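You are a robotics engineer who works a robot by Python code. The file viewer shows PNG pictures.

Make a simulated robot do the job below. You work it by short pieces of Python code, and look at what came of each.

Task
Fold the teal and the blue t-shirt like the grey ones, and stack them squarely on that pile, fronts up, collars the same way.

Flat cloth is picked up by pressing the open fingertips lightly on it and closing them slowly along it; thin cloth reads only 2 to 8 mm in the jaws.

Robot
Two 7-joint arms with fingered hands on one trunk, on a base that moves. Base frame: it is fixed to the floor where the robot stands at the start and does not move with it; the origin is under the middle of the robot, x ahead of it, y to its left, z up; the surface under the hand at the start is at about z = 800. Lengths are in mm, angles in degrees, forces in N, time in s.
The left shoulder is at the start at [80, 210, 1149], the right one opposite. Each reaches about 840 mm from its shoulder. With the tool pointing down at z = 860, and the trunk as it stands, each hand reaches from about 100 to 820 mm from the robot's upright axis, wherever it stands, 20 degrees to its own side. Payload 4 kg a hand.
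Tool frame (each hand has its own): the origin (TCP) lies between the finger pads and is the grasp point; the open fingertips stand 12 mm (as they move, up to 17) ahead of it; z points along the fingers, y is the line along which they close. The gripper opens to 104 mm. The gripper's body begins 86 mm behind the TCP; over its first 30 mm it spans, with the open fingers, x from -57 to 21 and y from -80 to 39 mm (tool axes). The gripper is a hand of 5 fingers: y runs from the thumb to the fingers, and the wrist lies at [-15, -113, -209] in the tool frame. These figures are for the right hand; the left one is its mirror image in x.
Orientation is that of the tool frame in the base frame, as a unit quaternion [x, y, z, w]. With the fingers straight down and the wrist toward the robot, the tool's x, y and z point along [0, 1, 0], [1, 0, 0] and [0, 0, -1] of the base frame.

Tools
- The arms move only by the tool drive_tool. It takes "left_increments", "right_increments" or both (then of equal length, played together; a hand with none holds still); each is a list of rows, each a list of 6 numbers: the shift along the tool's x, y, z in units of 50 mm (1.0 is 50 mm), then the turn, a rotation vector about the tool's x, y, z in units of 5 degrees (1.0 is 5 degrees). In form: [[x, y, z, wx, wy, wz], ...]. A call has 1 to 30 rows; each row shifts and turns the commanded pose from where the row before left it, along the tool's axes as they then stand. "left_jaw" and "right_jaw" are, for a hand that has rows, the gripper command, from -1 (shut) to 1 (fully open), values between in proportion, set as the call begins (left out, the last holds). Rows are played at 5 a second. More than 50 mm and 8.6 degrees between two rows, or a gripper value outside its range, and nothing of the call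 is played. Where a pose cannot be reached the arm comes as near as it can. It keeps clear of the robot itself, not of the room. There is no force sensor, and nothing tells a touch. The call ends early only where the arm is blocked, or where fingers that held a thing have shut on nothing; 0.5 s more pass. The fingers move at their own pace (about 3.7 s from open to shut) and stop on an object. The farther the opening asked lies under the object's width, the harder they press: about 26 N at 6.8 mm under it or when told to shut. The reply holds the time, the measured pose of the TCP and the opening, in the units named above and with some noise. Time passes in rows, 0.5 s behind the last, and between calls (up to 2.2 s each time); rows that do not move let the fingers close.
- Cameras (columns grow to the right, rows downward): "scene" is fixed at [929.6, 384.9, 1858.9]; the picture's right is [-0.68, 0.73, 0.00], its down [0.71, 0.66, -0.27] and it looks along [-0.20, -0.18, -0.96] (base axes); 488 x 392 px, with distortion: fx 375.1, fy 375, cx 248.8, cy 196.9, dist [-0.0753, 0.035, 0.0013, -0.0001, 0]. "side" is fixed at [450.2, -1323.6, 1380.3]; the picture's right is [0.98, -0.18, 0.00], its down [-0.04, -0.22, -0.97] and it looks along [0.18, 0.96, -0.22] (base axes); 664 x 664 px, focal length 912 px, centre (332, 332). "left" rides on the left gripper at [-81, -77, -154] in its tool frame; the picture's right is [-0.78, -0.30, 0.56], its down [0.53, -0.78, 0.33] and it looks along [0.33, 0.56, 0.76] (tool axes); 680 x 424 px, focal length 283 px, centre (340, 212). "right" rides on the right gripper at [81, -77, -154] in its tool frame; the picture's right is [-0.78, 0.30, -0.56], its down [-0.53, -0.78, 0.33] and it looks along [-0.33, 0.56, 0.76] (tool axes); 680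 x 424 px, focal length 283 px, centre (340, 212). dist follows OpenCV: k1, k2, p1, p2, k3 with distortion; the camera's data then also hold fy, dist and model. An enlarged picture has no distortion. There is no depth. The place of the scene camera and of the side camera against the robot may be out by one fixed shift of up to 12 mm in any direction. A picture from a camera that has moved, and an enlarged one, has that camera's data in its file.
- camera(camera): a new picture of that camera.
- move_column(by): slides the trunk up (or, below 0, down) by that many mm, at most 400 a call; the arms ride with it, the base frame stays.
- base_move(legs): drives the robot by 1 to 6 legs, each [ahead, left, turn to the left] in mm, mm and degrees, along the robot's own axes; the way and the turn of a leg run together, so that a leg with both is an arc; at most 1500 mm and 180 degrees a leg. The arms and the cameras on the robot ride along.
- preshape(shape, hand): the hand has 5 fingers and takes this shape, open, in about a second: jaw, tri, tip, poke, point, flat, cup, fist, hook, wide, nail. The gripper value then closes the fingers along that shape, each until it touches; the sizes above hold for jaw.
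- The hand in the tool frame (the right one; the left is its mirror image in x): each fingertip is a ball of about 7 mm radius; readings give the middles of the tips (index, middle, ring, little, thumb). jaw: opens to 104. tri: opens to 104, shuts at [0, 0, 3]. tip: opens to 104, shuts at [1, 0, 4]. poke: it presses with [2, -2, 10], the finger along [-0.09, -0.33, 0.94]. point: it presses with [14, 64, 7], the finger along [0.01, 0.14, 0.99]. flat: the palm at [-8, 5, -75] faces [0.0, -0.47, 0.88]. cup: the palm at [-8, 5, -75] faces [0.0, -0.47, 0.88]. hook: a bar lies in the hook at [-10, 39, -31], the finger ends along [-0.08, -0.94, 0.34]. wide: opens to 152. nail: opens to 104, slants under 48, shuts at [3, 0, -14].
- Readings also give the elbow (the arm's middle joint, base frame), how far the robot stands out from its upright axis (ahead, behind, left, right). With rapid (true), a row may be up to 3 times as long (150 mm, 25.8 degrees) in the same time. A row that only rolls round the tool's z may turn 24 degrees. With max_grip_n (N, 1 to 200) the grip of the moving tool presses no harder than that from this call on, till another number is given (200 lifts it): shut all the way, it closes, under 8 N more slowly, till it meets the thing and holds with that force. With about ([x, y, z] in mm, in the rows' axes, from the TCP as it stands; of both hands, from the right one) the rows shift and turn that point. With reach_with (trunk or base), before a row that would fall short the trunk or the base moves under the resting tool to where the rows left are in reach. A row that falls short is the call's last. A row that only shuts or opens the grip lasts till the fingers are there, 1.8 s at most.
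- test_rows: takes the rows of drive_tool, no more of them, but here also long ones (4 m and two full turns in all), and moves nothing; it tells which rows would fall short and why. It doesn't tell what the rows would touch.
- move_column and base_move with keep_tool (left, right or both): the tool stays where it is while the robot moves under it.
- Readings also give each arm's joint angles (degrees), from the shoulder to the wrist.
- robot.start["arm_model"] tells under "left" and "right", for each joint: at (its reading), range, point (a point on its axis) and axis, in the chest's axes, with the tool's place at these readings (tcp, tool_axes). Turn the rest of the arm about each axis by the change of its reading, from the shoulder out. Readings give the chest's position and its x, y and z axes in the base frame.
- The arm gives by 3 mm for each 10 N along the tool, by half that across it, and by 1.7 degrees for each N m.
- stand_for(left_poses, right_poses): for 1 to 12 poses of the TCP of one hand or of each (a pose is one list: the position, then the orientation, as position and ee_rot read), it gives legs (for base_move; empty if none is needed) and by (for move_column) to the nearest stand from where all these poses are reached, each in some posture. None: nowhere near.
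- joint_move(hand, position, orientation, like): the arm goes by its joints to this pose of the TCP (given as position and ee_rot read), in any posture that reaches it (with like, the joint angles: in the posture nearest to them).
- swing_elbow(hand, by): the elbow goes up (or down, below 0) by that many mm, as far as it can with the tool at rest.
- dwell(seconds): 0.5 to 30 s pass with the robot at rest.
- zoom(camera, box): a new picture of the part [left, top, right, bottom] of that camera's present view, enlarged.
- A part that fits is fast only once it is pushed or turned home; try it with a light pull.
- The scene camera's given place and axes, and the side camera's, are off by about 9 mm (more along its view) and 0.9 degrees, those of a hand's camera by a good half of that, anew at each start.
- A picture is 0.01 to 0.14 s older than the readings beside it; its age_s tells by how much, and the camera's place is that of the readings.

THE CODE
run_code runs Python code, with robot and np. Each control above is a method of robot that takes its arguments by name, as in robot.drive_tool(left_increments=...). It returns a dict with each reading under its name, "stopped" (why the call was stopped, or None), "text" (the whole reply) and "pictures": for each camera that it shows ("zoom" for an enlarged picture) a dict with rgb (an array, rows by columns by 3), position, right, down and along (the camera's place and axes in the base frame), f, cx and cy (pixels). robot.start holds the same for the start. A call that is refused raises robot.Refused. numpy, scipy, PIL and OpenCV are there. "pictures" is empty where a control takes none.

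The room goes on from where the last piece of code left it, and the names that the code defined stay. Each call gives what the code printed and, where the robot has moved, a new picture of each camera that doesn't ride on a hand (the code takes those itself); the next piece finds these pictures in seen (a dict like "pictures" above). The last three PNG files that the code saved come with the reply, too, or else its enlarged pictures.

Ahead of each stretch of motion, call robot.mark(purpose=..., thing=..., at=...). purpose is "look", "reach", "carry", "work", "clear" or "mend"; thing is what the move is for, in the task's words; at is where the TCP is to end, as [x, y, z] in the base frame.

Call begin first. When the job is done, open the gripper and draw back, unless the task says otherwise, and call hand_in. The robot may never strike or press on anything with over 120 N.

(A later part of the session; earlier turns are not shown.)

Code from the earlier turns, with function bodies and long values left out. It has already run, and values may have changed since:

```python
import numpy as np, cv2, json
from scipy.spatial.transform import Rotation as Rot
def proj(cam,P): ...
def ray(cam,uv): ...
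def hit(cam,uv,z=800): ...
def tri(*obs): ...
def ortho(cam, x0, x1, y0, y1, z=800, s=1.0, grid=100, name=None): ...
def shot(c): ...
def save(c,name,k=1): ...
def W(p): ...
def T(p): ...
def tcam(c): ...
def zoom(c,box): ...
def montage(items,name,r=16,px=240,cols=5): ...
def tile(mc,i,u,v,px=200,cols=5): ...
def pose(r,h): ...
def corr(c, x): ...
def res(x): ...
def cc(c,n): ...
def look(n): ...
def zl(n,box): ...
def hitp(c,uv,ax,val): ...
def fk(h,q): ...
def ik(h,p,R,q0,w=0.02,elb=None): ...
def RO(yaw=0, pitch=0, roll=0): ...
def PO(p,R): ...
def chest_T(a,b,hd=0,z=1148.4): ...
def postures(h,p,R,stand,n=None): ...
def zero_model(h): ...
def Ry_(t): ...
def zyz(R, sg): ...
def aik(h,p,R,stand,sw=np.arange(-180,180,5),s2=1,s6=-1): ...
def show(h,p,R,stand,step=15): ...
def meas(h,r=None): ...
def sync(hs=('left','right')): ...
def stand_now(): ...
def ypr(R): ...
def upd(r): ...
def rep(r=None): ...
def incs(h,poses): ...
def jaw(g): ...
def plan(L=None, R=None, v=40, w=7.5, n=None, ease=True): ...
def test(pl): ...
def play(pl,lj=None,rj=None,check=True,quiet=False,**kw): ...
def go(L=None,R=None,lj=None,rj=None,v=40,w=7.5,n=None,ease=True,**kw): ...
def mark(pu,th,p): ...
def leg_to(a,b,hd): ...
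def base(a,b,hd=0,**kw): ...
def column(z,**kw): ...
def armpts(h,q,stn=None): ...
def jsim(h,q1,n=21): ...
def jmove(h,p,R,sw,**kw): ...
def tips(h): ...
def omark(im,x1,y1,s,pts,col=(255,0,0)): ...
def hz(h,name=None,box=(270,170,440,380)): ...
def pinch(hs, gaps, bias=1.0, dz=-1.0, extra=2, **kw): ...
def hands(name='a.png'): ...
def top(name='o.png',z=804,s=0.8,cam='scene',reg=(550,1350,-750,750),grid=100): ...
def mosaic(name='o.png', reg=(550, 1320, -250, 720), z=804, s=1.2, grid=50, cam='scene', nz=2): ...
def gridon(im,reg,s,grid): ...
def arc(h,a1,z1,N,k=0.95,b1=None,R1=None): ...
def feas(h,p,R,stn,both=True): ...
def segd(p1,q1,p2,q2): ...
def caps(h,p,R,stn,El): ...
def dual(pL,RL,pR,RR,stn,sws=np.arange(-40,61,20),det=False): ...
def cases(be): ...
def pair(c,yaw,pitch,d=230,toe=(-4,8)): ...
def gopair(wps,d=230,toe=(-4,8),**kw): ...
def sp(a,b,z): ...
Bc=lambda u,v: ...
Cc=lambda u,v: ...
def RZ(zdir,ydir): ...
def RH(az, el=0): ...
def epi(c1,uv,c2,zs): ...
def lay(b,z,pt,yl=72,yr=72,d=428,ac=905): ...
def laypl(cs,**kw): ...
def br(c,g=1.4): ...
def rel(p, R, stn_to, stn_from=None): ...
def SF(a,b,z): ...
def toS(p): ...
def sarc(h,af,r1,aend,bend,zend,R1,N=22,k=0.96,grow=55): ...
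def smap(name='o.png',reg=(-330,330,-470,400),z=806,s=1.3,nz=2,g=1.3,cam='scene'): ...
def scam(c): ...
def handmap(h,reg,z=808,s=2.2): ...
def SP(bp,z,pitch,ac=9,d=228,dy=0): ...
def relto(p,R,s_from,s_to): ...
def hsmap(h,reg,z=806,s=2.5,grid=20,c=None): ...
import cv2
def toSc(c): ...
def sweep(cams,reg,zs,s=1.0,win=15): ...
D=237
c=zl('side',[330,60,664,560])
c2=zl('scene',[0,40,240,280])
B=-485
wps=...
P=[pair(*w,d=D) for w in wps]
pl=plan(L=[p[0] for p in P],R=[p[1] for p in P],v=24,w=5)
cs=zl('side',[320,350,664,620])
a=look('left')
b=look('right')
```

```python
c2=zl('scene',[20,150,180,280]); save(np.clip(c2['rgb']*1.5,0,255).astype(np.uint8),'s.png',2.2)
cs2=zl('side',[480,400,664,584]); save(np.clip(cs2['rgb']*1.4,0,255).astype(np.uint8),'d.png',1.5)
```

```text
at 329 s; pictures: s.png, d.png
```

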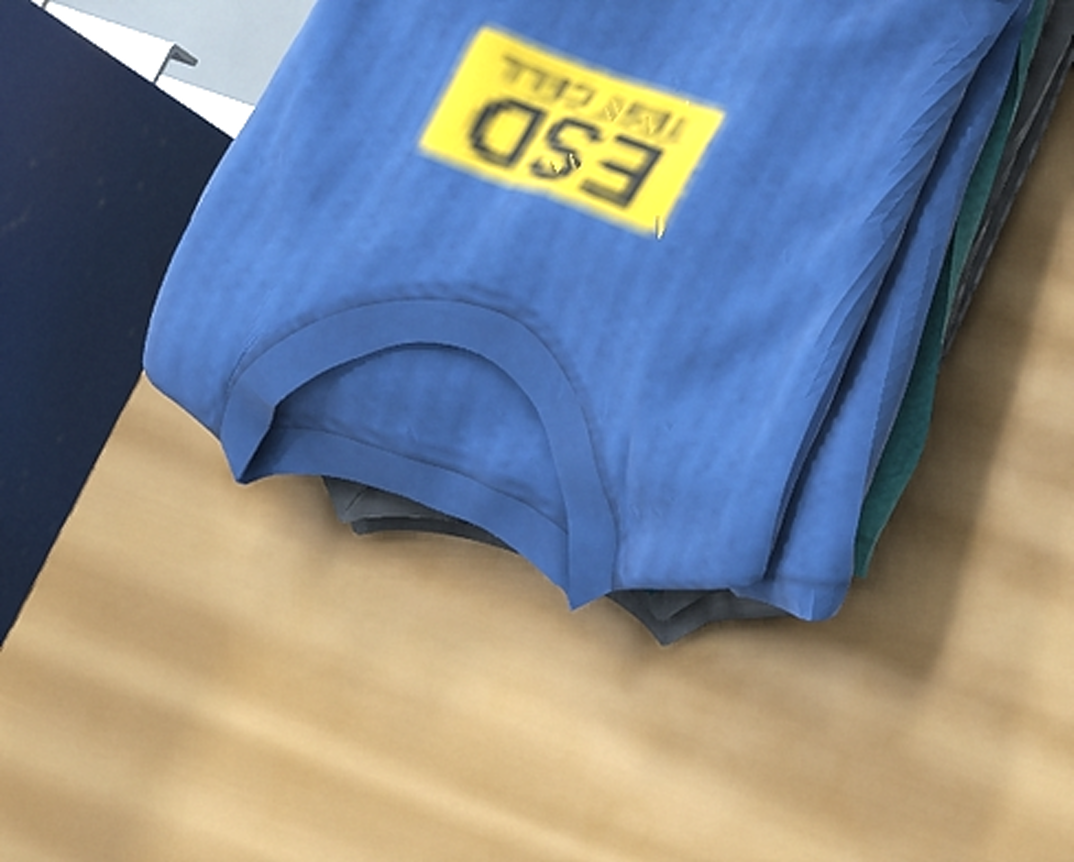

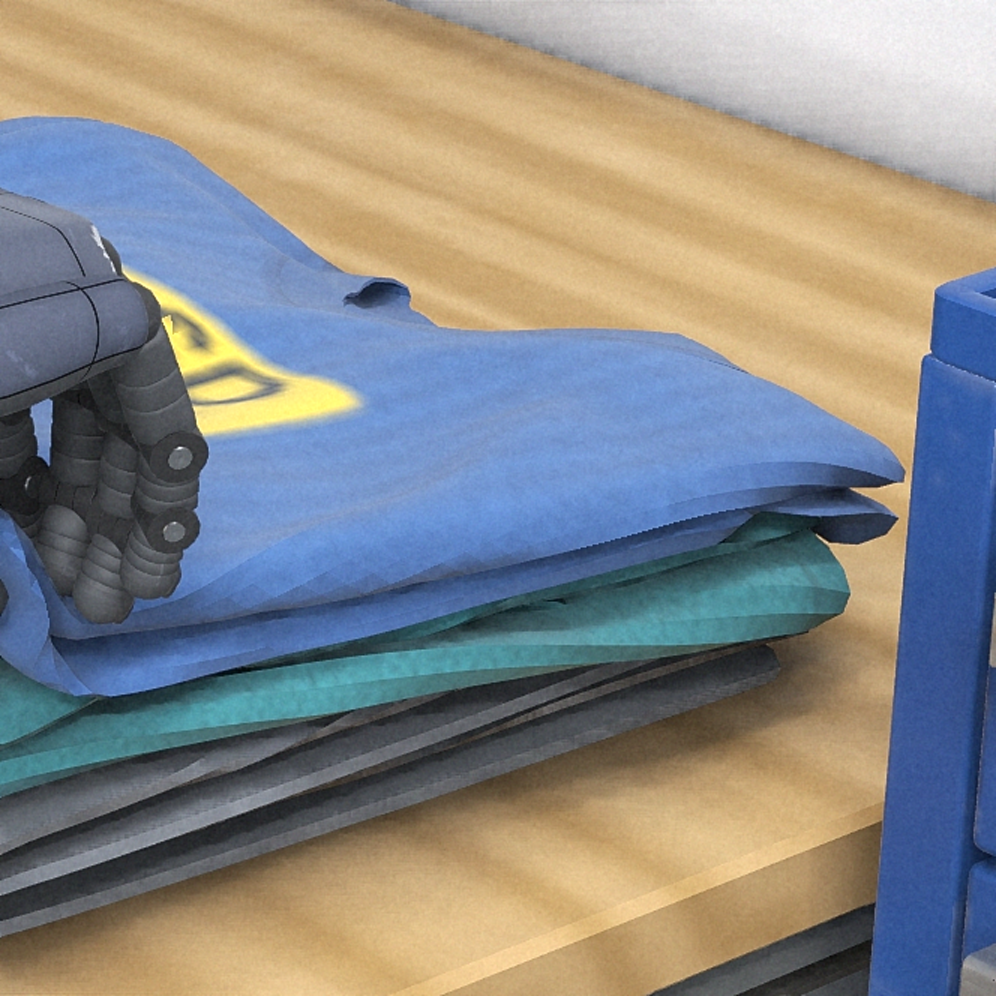

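```python
for nm,s_,d_ in[('peakL',(573,608),(410,295)),('shR',(145,372),(903,480)),('printTR',(418,150),(362,402))]:
    print(nm,tri((c2,np.array(s_)/2.2),(cs2,np.array(d_)/1.5)))
for nm,s_,z in[('peakR',(243,483),885),('shL',(765,583),895),('hemL',(835,615),875),('greyPkL',(667,644),806),('greyPkR',(356,532),806),('tealHemL',(862,575),850)]:
    print(nm,hit(c2,np.array(s_)/2.2,z).round())
for nm,d_,av in[('hemR',(895,518),945),('tealR',(850,590),925),('greyR',(780,665),930)]:
    print(nm,[hitp(cs2,np.array(d_)/1.5,0,av+d).round() for d in(-10,0,10)])
```

```text
peakL (array([ 976.4, -437.2,  843.4]), [0.4, 0.4])
shR (array([ 943. , -641. ,  863.4]), [1.0, 1.0])
printTR (array([ 820.2, -563.2,  886.4]), [0.5, 0.5])
peakR [ 974. -568.  885.]
shL [ 943. -347.  895.]
hemL [ 945. -322.  875.]
greyPkL [ 976. -407.  806.]
greyPkR [ 975. -557.  806.]
tealHemL [ 925. -326.  850.]
hemR [array([ 935., -644.,  855.]), array([ 945., -637.,  850.]), array([ 955., -630.,  845.])]
tealR [array([ 915., -647.,  841.]), array([ 925., -640.,  836.]), array([ 935., -632.,  831.])]
greyR [array([ 920., -623.,  810.]), array([ 930., -616.,  804.]), array([ 940., -608.,  799.])]
at 329 s; pictures: none, as the robot has not moved
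```

```python
gopair([((640,-484.5,892),0,30)],d=D,v=6,quiet=True)
mark('clear','blue t-shirt on the pile',(575,-484,960))
wps=[((638,-484.5,892),0,28),((630,-484.5,893),0,22),((612,-484.5,892),0,12),((596,-484.5,890),0,4),((582,-484.5,889),0,-2)]
P=[pair(*w,d=D) for w in wps]
pl=plan(L=[p[0] for p in P],R=[p[1] for p in P],v=9,w=3.5,n=11)
print(len(pl['left']),test(pl))
play(pl,lj=36,rj=36)
cs=zl('side',[320,350,664,620]); save(np.clip(cs['rgb']*1.4,0,255).astype(np.uint8),'d.png',1.5)
a=look('left');b=look('right');save(np.clip(np.hstack([a['rgb'],b['rgb']])*1.3,0,255).astype(np.uint8),'a.png')
mosaic('o.png',reg=(540,1080,-720,-250),z=880,s=1.8)
```

```text
11 every row is in reach
t 332.5 stopped None
  left [ 581.8 -366.2  888.4] ypr [-4.  -2.   0.3] err [-0.2 -0.2 -0.6] gap 37.4 elb [ 380.  -62. 1070.] q [  70.   46. -126.  125.    3.  -79.   68.]
  right [ 581.6 -603.   889.2] ypr [ 7.9 -1.8  0.3] err [-0.4 -0.   0.2] gap 37.0 elb [ 256. -809.  997.] q [-72. -21.  40. 124.  -3. -76.  29.]
  stand [ 233.  -482.    -1.1 1270.5]
at 333 s; pictures: scene, side, d.png, a.png, o.png
```

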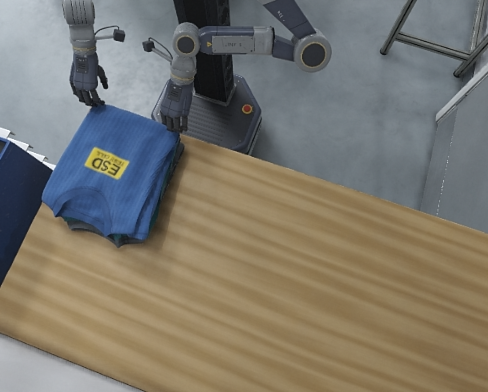

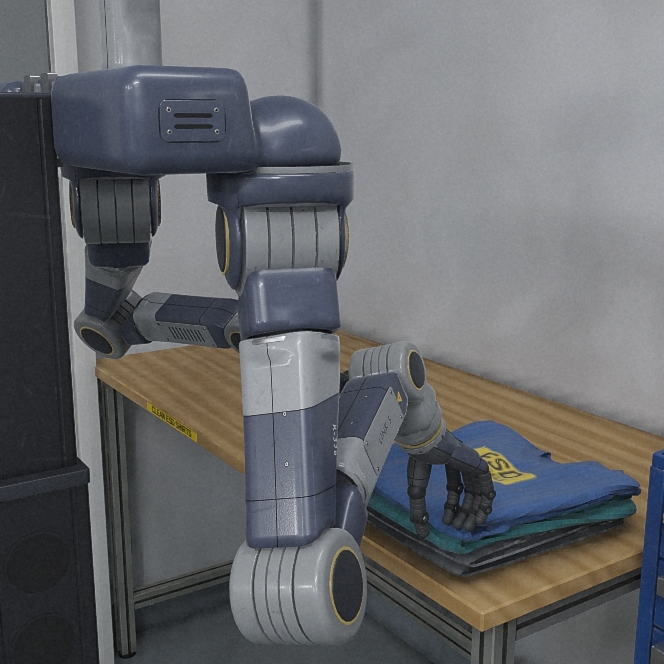

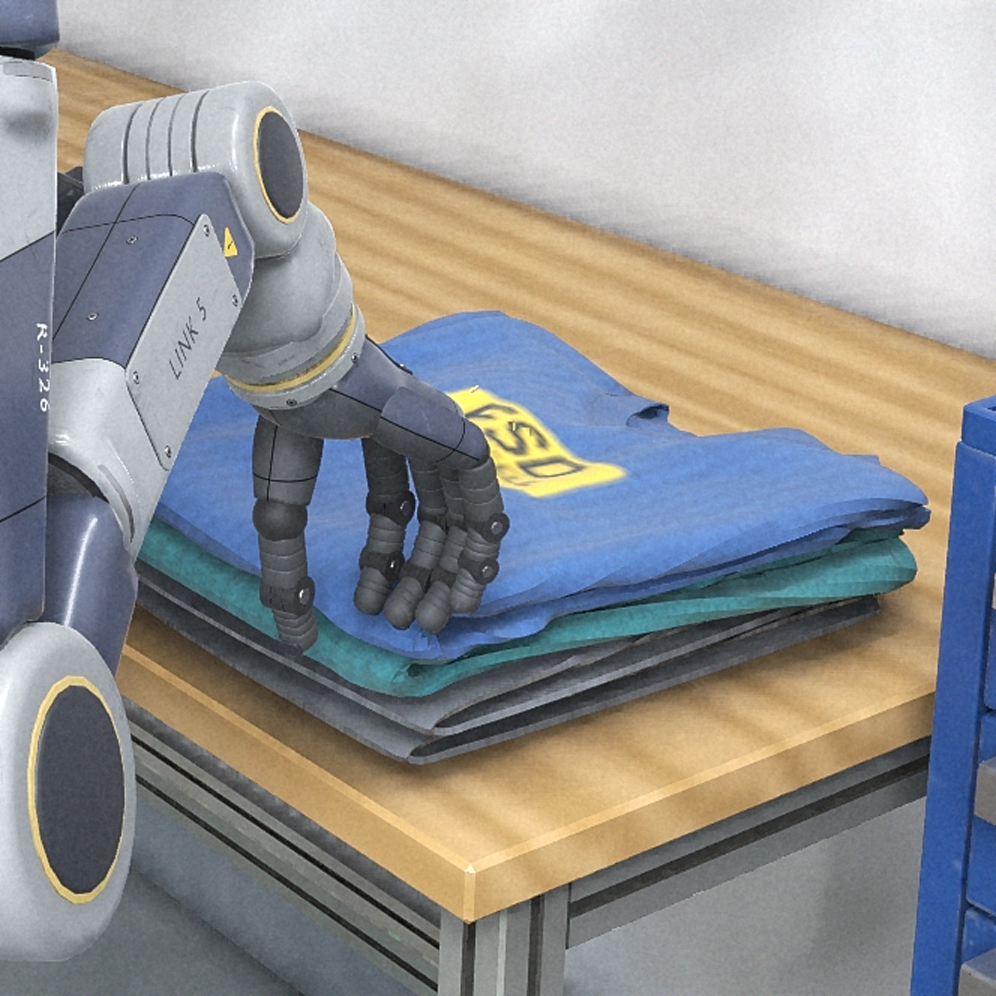

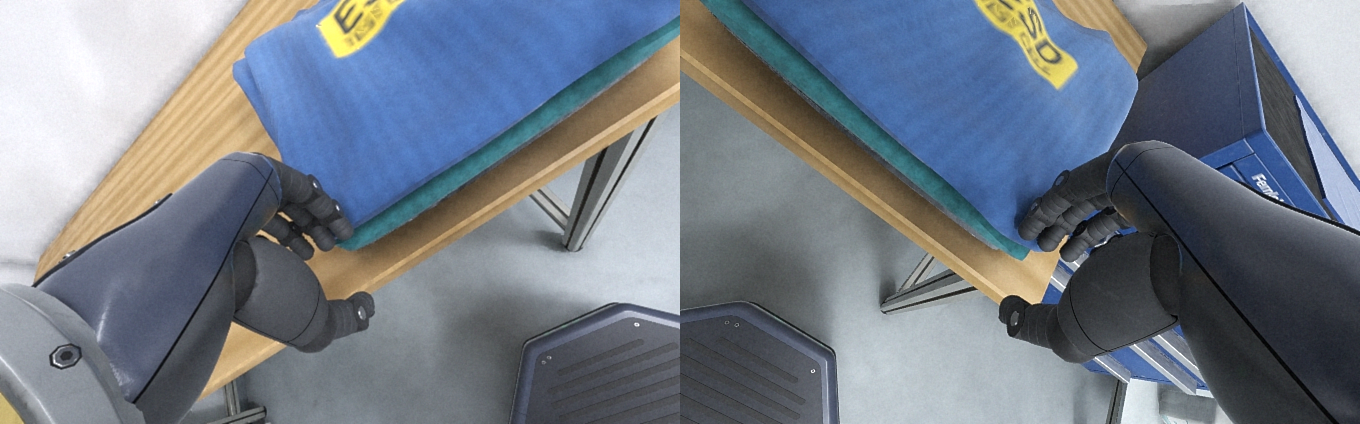

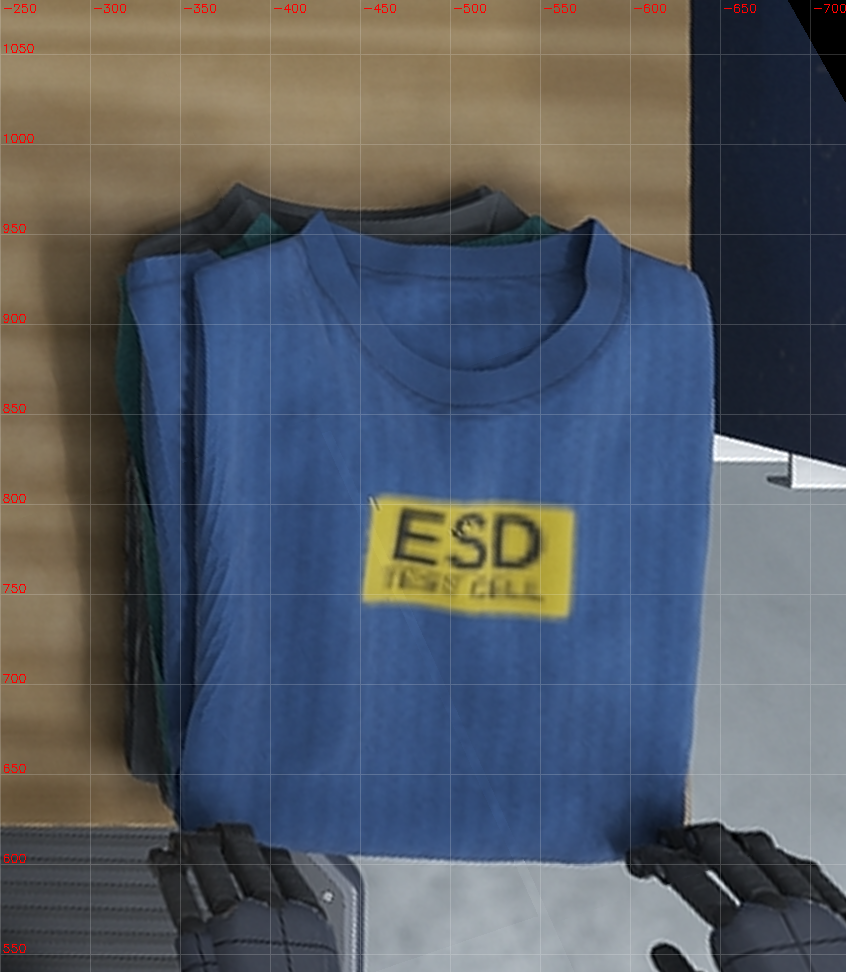

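```python
c2=zl('scene',[25,90,215,250]); save(np.clip(c2['rgb']*1.5,0,255).astype(np.uint8),'s.png',2.2)
cs2=zl('side',[440,400,664,600])
cams=[c2,cs2,zl('left',[200,0,680,300]),zl('right',[0,0,480,300])]
reg=(580,1000,-680,-290)
Z,Q=sweep(cams,reg,np.arange(830,940,2.),win=21)
im=cv2.applyColorMap(np.clip((Z-830)/110*255,0,255).astype(np.uint8),cv2.COLORMAP_JET)[...,::-1].copy(); im[Q<0.3]=0
save(gridon(cv2.resize(im,None,fx=2,fy=2,interpolation=cv2.INTER_NEAREST),reg,2,50),'o.png')
for ap in range(950,600,-40):
    print(ap,[ (int(Z[1000-ap,-290-bp]) if Q[1000-ap,-290-bp]>0.3 else 0) for bp in range(-340,-650,-30)])
save(np.clip(np.hstack([cams[2]['rgb'],cams[3]['rgb']])*1.3,0,255).astype(np.uint8),'a.png')
```

```text
950 [848, 920, 892, 886, 840, 876, 888, 882, 936, 898, 878]
910 [0, 876, 910, 868, 920, 866, 894, 934, 938, 0, 878]
870 [858, 884, 876, 918, 876, 932, 914, 936, 898, 866, 880]
830 [912, 896, 0, 912, 916, 0, 930, 0, 870, 854, 932]
790 [904, 898, 922, 0, 0, 894, 0, 886, 890, 896, 830]
750 [872, 856, 892, 900, 918, 914, 0, 0, 890, 896, 846]
710 [886, 900, 906, 880, 894, 0, 0, 0, 842, 932, 928]
670 [880, 860, 908, 898, 920, 904, 896, 0, 0, 864, 834]
630 [856, 906, 892, 896, 868, 904, 852, 900, 894, 0, 0]
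at 333 s; pictures: s.png, o.png, a.png
```

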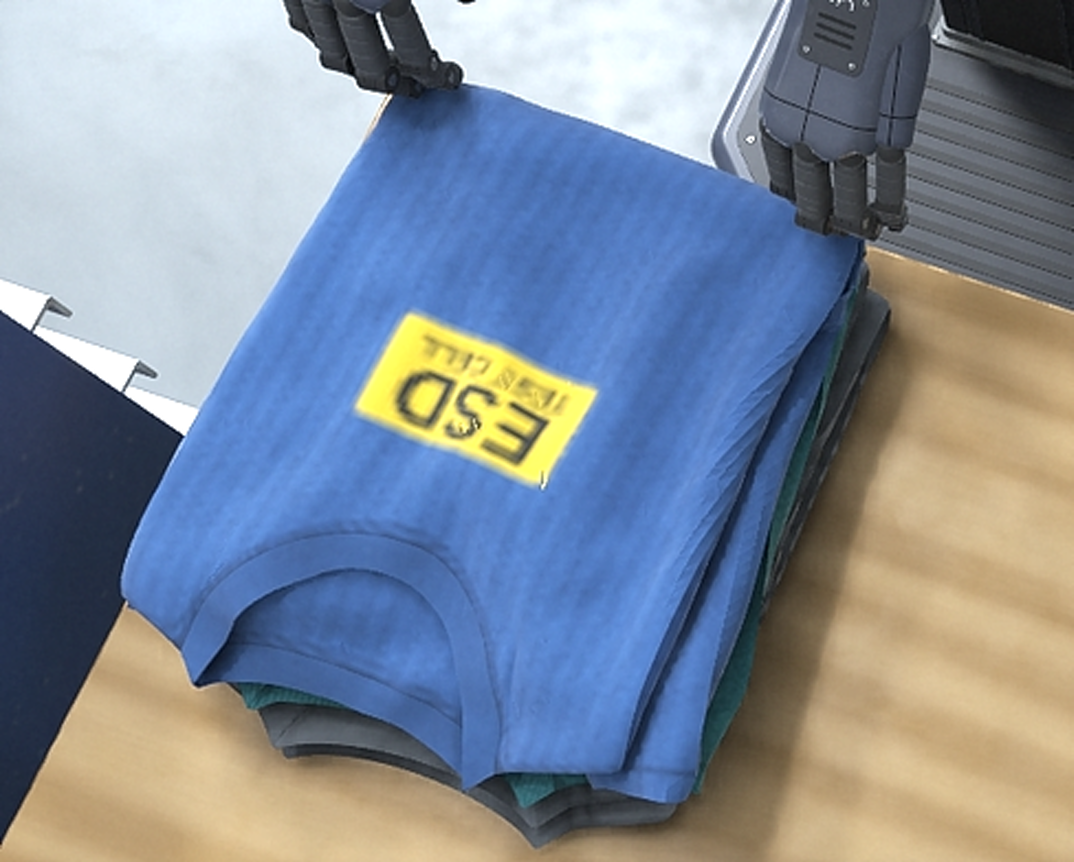

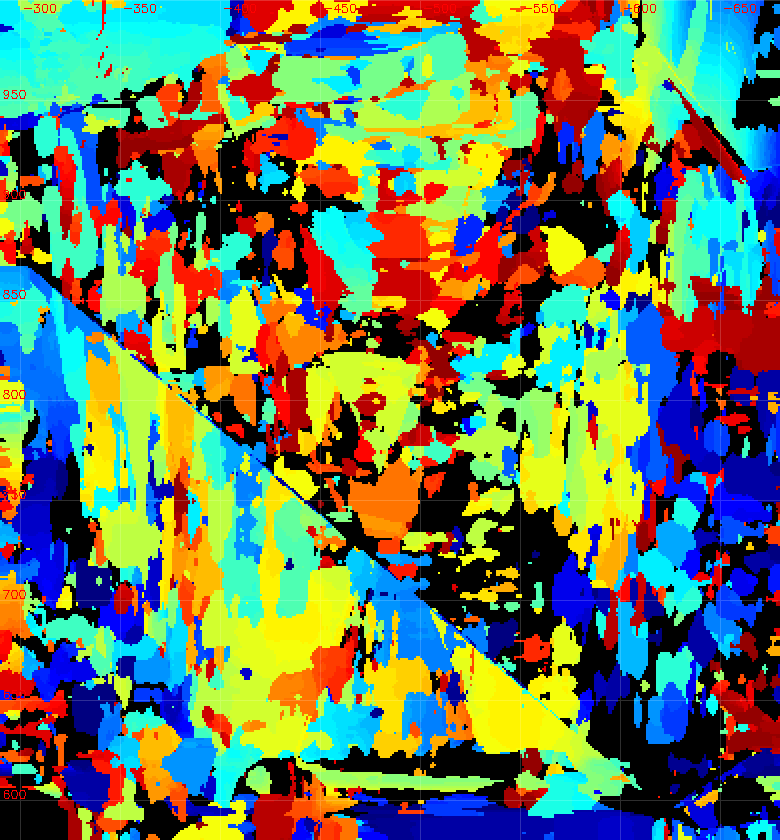

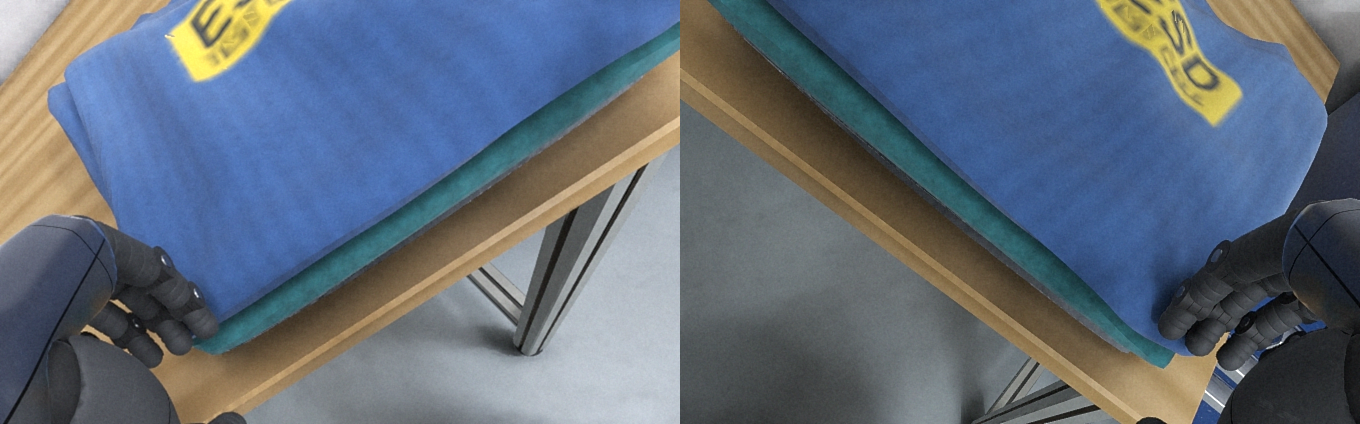

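```python
cs=zl('side',[320,350,664,620])
for uv in[(400,335),(440,318),(480,311),(520,318),(545,328),(600,375)]:
    print(uv,[hitp(cs,np.array(uv)/1.5,1,b).round() for b in(-335,-365,-395)])
cs2=zl('side',[440,400,664,600]); save(np.clip(cs2['rgb']*1.5,0,255).astype(np.uint8),'d.png',1.6)
c3=zl('scene',[110,130,210,260]); save(np.clip(c3['rgb']*1.6,0,255).astype(np.uint8),'s.png',2.2)
```

```text
(400, 335) [array([ 855., -335.,  882.]), array([ 828., -365.,  896.]), array([ 801., -395.,  909.])]
(440, 318) [array([ 885., -335.,  886.]), array([ 857., -365.,  900.]), array([ 829., -395.,  914.])]
(480, 311) [array([ 916., -335.,  885.]), array([ 887., -365.,  898.]), array([ 858., -395.,  912.])]
(520, 318) [array([ 948., -335.,  874.]), array([ 918., -365.,  888.]), array([ 889., -395.,  902.])]
(545, 328) [array([ 969., -335.,  864.]), array([ 939., -365.,  878.]), array([ 908., -395.,  893.])]
(600, 375) [array([1017., -335.,  825.]), array([ 986., -365.,  840.]), array([ 954., -395.,  856.])]
at 333 s; pictures: d.png, s.png
```

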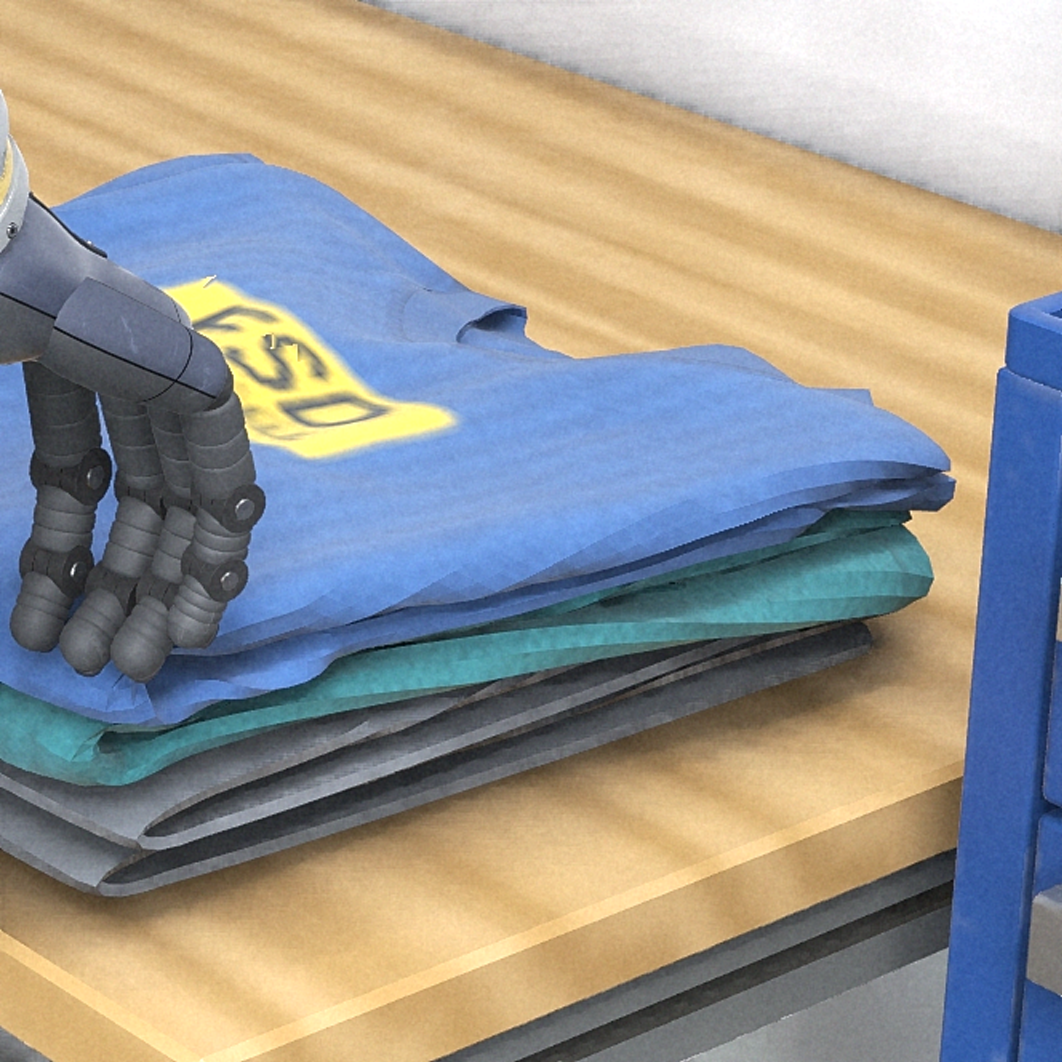

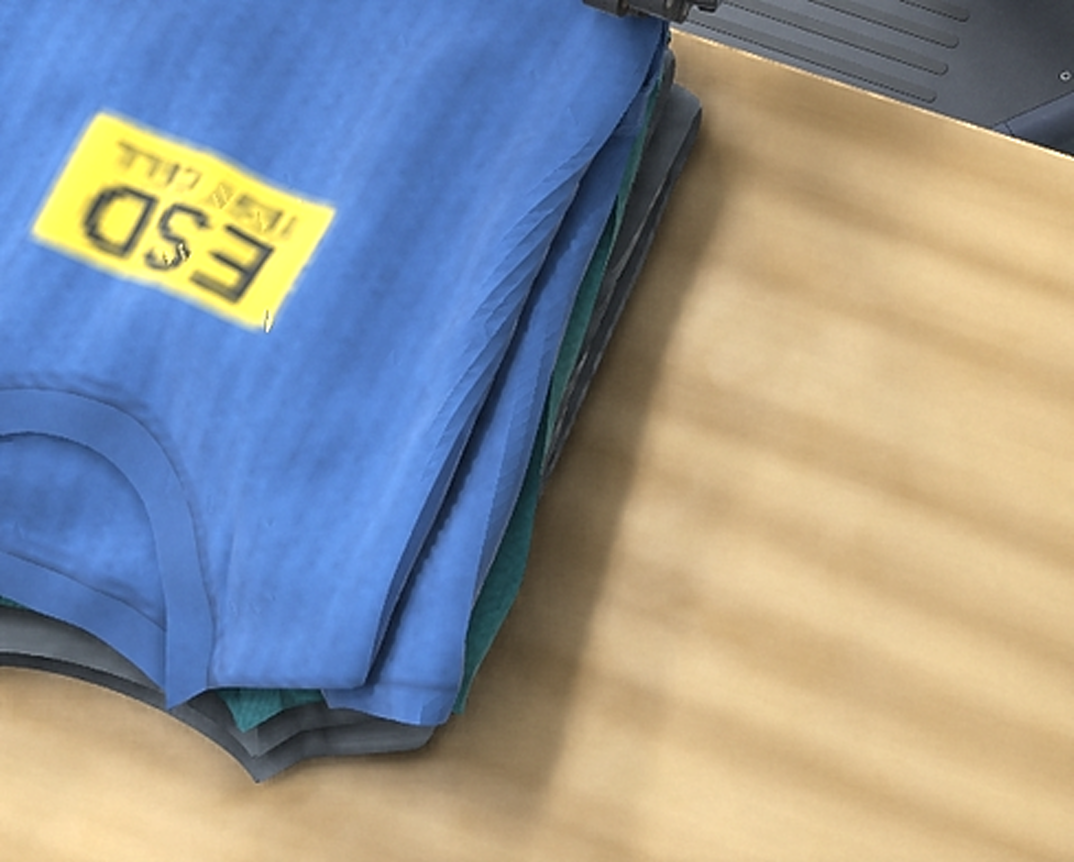

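```python
cr=look('right'); sd=look('side')
z1=zl('right',[500,0,680,260]); save(np.clip(z1['rgb']*1.6,0,255).astype(np.uint8),'a.png',1.6)
z2=zl('side',[600,420,664,520]); save(np.clip(z2['rgb']*1.4,0,255).astype(np.uint8),'d.png',1)
z3=zl('scene',[0,110,80,200]); save(np.clip(z3['rgb']*2.0,0,255).astype(np.uint8),'s.png',1.6)
print(z1['rgb'].shape,z2['rgb'].shape,z3['rgb'].shape)
print(tri((cr,(585,133)),(sd,(652,453))))
```

```text
(424, 680, 3) (664, 664, 3) (392, 488, 3)
(array([ 817.6, -734.1,  976.2]), [3.4, 3.4])
at 333 s; pictures: a.png, d.png, s.png
```

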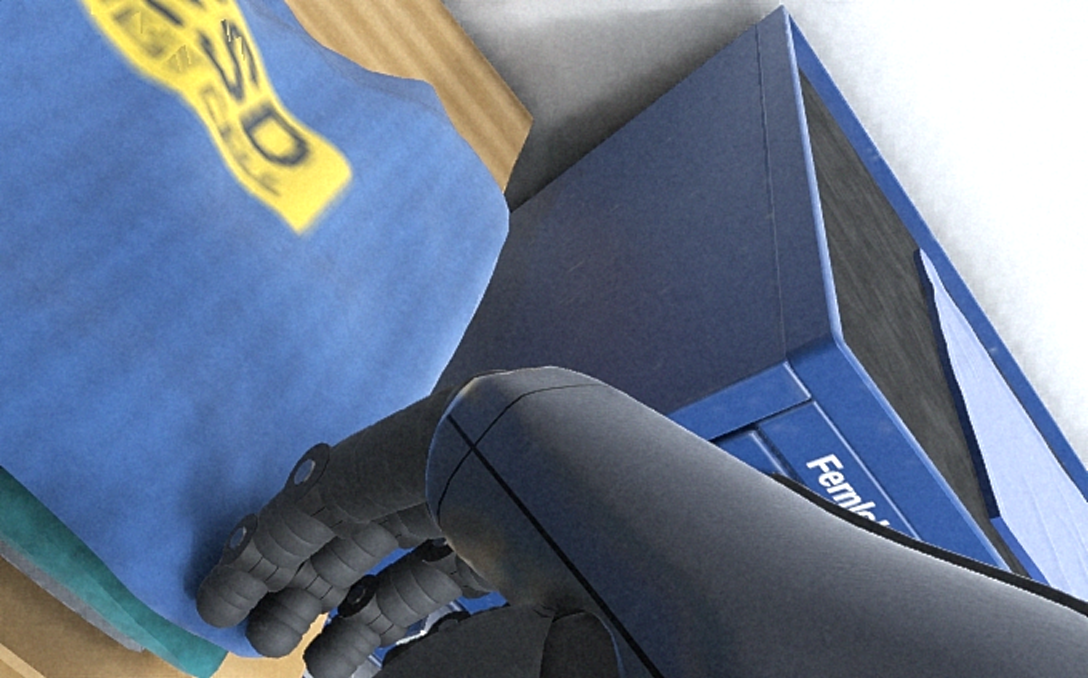

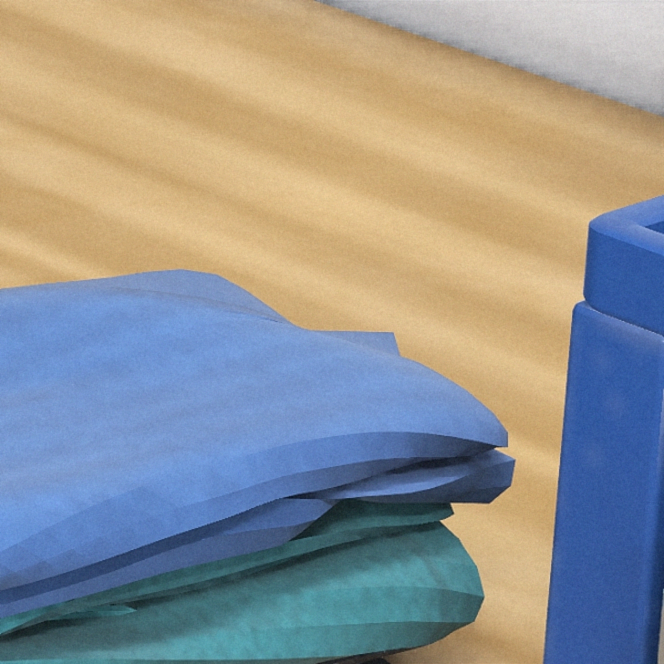

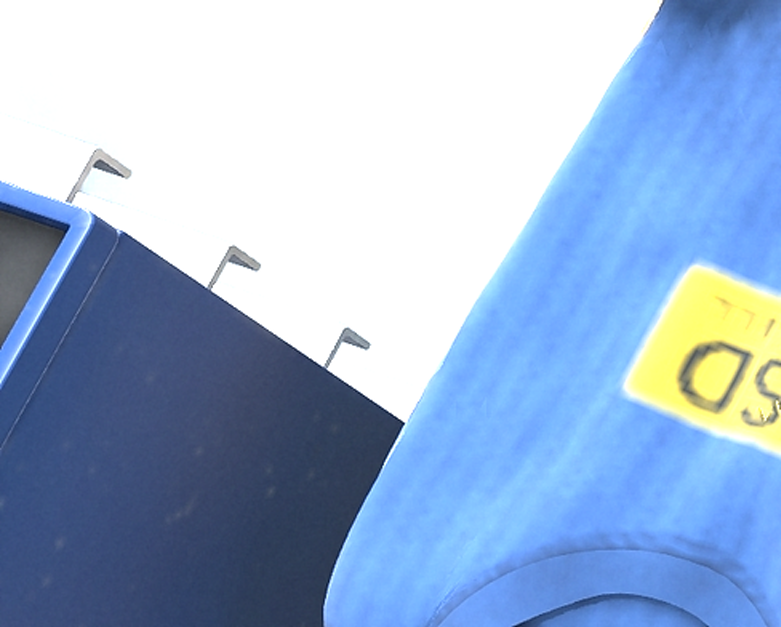

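```python
nt=np.array([0,-0.47,0.88]);nt/=np.linalg.norm(nt); ft=np.array([0,nt[2],-nt[1]])
def PALM(h,palm,down=40,tau=8,toe=0):
    sg=1 if h=='right' else -1; t=np.radians(tau); d=np.radians(down)
    n=np.array([0,sg*np.cos(t),-np.sin(t)]); dn=np.array([0,-sg*np.sin(t),-np.cos(t)]); f=np.cos(d)*np.array([1,0,0])+np.sin(d)*dn
    R=np.stack([np.cross(f,n),f,n],1)@np.stack([[1,0,0],ft,nt],1).T
    R=Rot.from_euler('z',sg*toe,degrees=True).as_matrix()@R
    return np.array(palm,float)-R@np.array([-8*sg,5,-75]),R
for pl_,pr_ in[((745,-318,1000),(745,-657,1000)),((845,-322,905),(845,-648,905)),((845,-358,905),(845,-618,905))]:
    l=PALM('left',pl_); r=PALM('right',pr_); print(l[0].round(),r[0].round(),dual(*l,*r,stand_now()),feas('right',*r,stand_now()))
l=PALM('left',(745,-318,1000)); r=PALM('right',(745,-657,1000))
m=pair((585,-484.5,935),0,0,d=D)
pl=plan(L=[m[0],l],R=[m[1],r],v=32,w=7.5)
print(len(pl['left']),test(pl))
pl2={h:pl[h]+[PALM(h,p) for p in ps] for h,ps in(('left',[(795,-320,952),(845,-322,905),(845,-358,905)]),('right',[(795,-652,952),(845,-648,905),(845,-618,905)]))}
print(test(pl2))
```

```text
[ 774. -384.  977.] [ 774. -591.  977.] (np.float64(40.0), 171, (np.int64(0), 1), (np.int64(0), 1)) s2=1: sw [-130, -120, -110, -100, -90, -80, -70, -60, -50, -40, -30, -20, -10, 0, 10, 20, 30, 40, 50, 60, 70, 80, 90, 100, 120, 130] q4=103 s2=-1: sw [] q4=103
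[ 874. -388.  882.] [ 874. -582.  882.] (np.float64(40.0), 158, (np.int64(0), 1), (np.int64(0), 1)) s2=1: sw [-130, -120, -110, -100, -90, -80, -70, -60, -50, -40, -30, -20, -10, 0, 10, 20, 30, 40, 50, 60, 70, 80, 90, 100, 120, 130] q4=67 s2=-1: sw [] q4=67
[ 874. -424.  882.] [ 874. -552.  882.] (np.float64(40.0), 92, (np.int64(0), 1), (np.int64(0), 1)) s2=1: sw [-130, -120, -110, -100, -90, -80, -70, -60, -50, -40, -30, -20, -10, 0, 10, 20, 30, 40, 50, 60, 70, 80, 90, 100, 120, 130] q4=67 s2=-1: sw [] q4=67
15 every row is in reach
every row is in reach
at 333 s; pictures: scene, side
```

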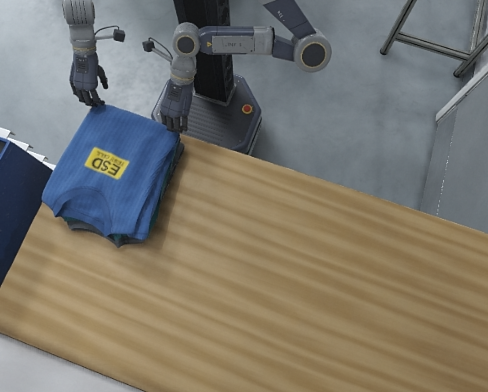

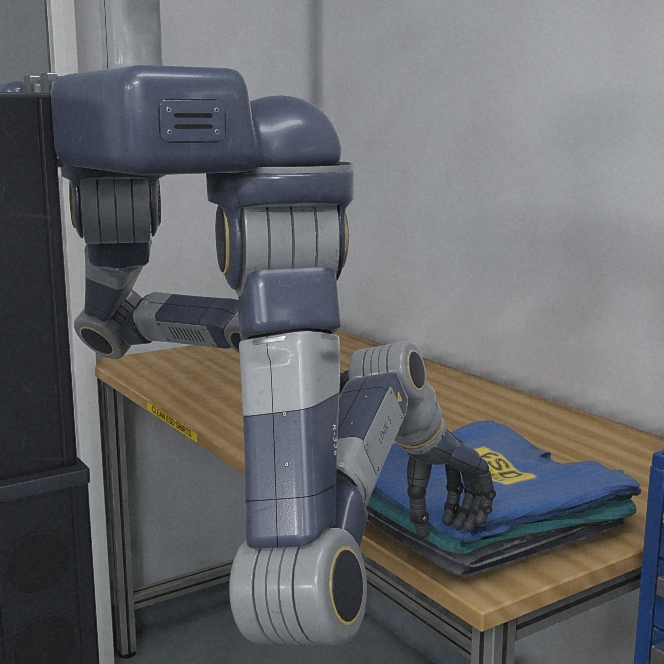

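```python
mark('reach','sides of the stack, to square it',(874,-485,882))
l=PALM('left',(745,-318,1015)); r=PALM('right',(745,-655,1015))
m=pair((585,-484.5,940),0,0,d=D)
go(L=[m[0],l],R=[m[1],r],v=32,w=7.5)
for h in('left','right'):
    rr=upd(robot.preshape(shape='flat',hand=h)); print(rr['stopped'])
rep(rr)
for h in('left','right'):
    p,R=meas(h); tp=tips(h); print(h,tp.round(),((tp-p)@R).round())
cs=zl('side',[380,250,664,600]); save(np.clip(cs['rgb']*1.4,0,255).astype(np.uint8),'d.png',1.5)
a=look('left');b=look('right');save(np.clip(np.hstack([a['rgb'],b['rgb']])*1.3,0,255).astype(np.uint8),'a.png')
c2=zl('scene',[0,60,230,270]); save(np.clip(c2['rgb']*1.4,0,255).astype(np.uint8),'s.png',2)
```

```text
t 336.2 stopped None
  left [ 774.2 -384.7  991.8] ypr [ 38.7 -29.9 -60.8] err [ 0.4 -0.7 -0.1] gap 37.4 elb [ 364. -156.  999.] q [ 60.  26. -73. 106.  30. -61.  98.]
  right [ 773.5 -590.1  991.8] ypr [-39.2 -30.   60.7] err [-0.3 -1.  -0.1] gap 37.0 elb [ 362. -601.  990.] q [-51.  23.  64. 105.  13. -77.  57.]
  stand [ 233.  -482.    -1.1 1270.3]
None
None
t 338.0 stopped None
  left [ 774.1 -384.6  991.7] ypr [ 38.7 -29.9 -60.8] err [ 0.3 -0.7 -0.2] gap 96.0 elb [ 364. -156.  999.] q [ 60.  26. -73. 106.  30. -61.  97.]
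  right [ 773.3 -590.   992. ] ypr [-39.1 -29.8  60.6] err [-0.5 -0.9  0.1] gap 96.0 elb [ 362. -602.  990.] q [-51.  23.  64. 105.  13. -77.  58.]
  stand [ 233.  -482.    -1.1 1270.3]
left [[ 838. -313.  963.]
 [ 832. -309.  939.]
 [ 811. -308.  928.]
 [ 778. -308.  927.]
 [ 822. -318. 1014.]] [[-12.  96. -25.]
 [ 11. 106. -20.]
 [ 33.  98. -24.]
 [ 55.  76. -35.]
 [-40.  57. -47.]]
right [[ 836. -655.  963.]
 [ 830. -661.  939.]
 [ 808. -661.  929.]
 [ 775. -662.  929.]
 [ 822. -652. 1017.]] [[ 12.  92. -20.]
 [-11. 104. -16.]
 [-33.  94. -20.]
 [-54.  72. -32.]
 [ 44.  54. -45.]]
at 338 s; pictures: scene, side, d.png, a.png, s.png
```

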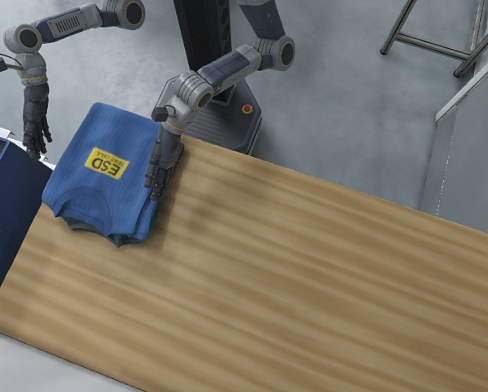

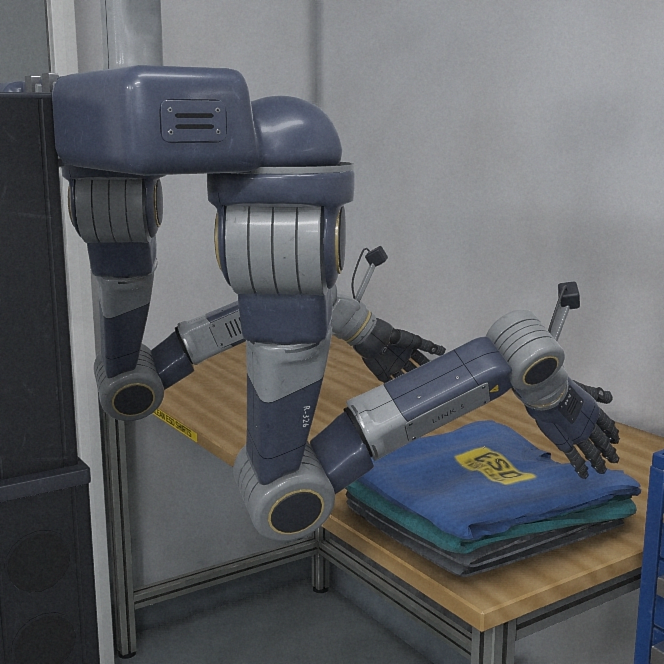

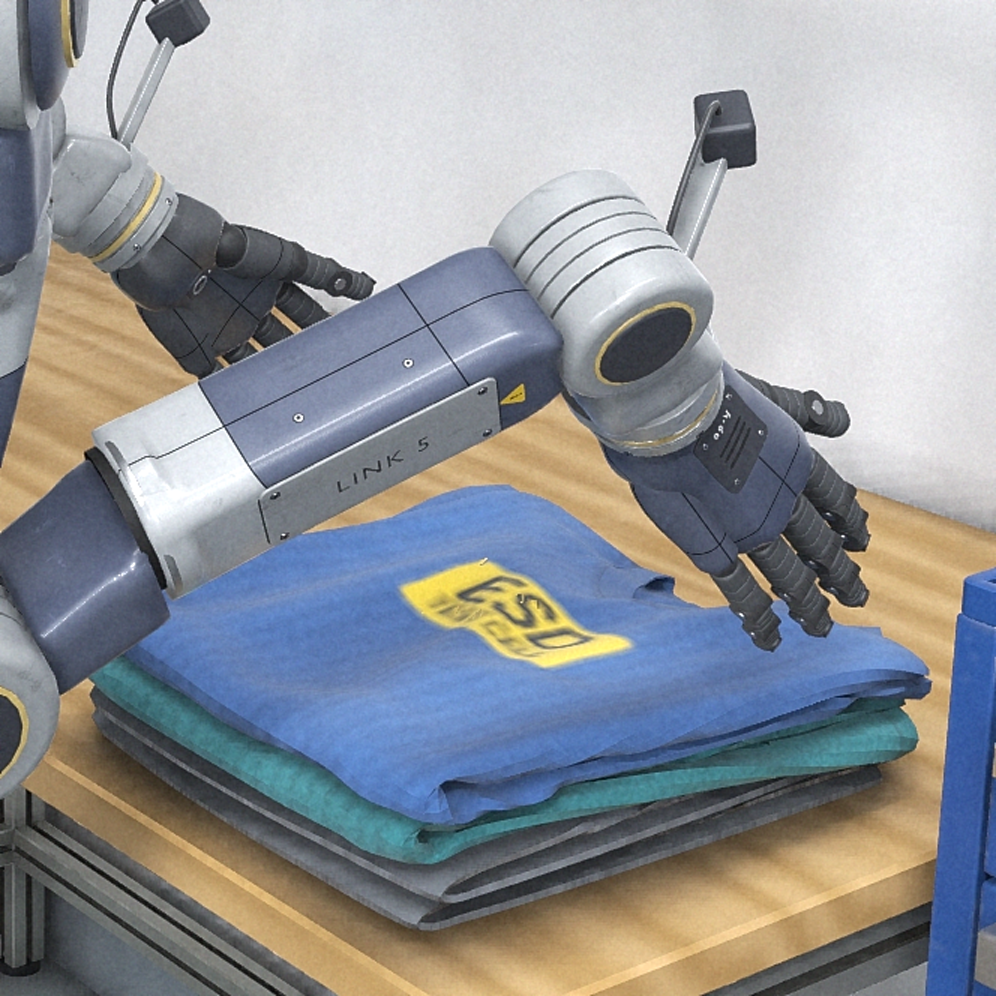

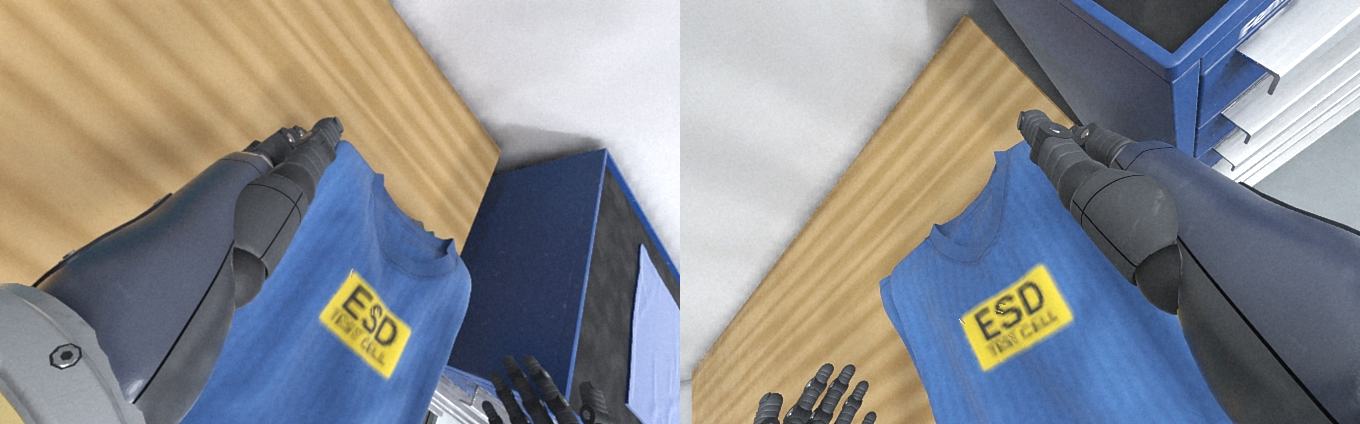

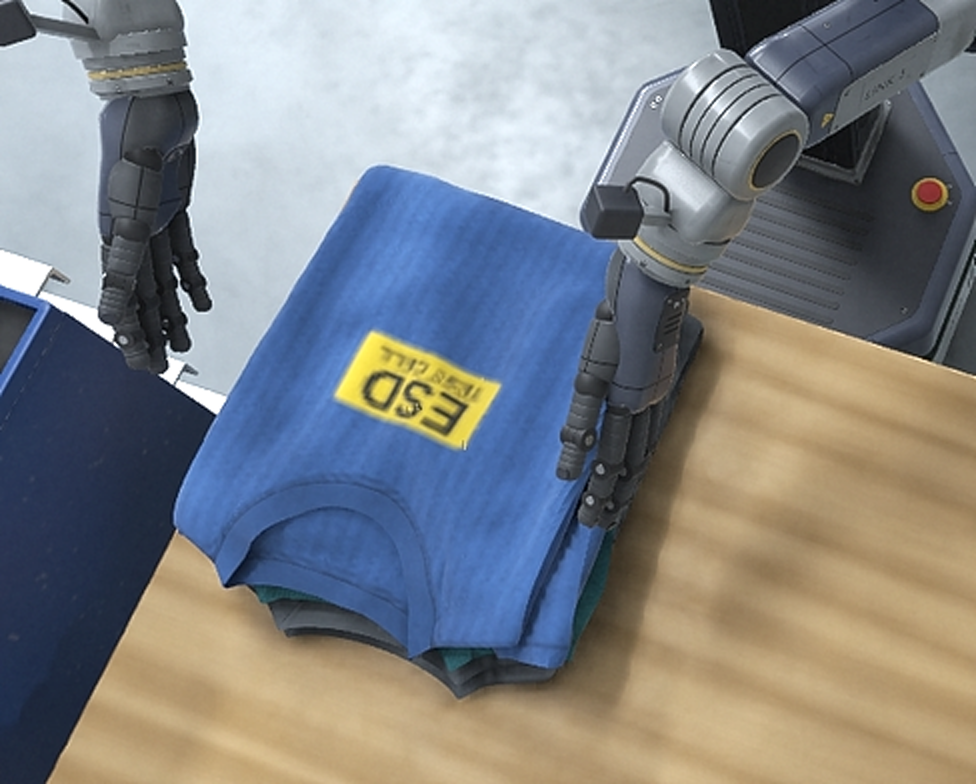

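```python
pl=plan(L=[PALM('left',(800,-312,955)),PALM('left',(843,-312,906))],R=[PALM('right',(800,-660,955)),PALM('right',(843,-660,906))],v=26)
print(test(pl))
play(pl,lj=104,rj=104)
for h in('left','right'): print(h,tips(h).round())
cs=zl('side',[420,330,664,600]); save(np.clip(cs['rgb']*1.4,0,255).astype(np.uint8),'d.png',1.5)
a=look('left');b=look('right');save(np.clip(np.hstack([a['rgb'],b['rgb']])*1.3,0,255).astype(np.uint8),'a.png')
c2=zl('scene',[0,80,220,270]); save(np.clip(c2['rgb']*1.4,0,255).astype(np.uint8),'s.png',2)
```

```text
every row is in reach
t 340.5 stopped None
  left [ 872.2 -378.2  882.8] ypr [ 38.6 -29.8 -60.9] err [ 0.4 -0.3 -0.1] gap 96.0 elb [ 431. -148. 1024.] q [ 42.  36. -69.  70.  41. -35.  91.]
  right [ 871.3 -595.   883.1] ypr [-39.1 -29.8  60.6] err [-0.5 -0.9  0.2] gap 0.0 elb [ 429. -594. 1015.] q [-35.  34.  60.  69.  14. -56.  40.]
  stand [ 233.  -482.    -1.1 1270. ]
left [[ 936. -307.  854.]
 [ 930. -303.  830.]
 [ 909. -302.  820.]
 [ 876. -302.  818.]
 [ 920. -312.  905.]]
right [[ 935. -666.  855.]
 [ 929. -670.  830.]
 [ 907. -672.  820.]
 [ 874. -672.  820.]
 [ 918. -660.  904.]]
at 341 s; pictures: scene, side, d.png, a.png, s.png
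```

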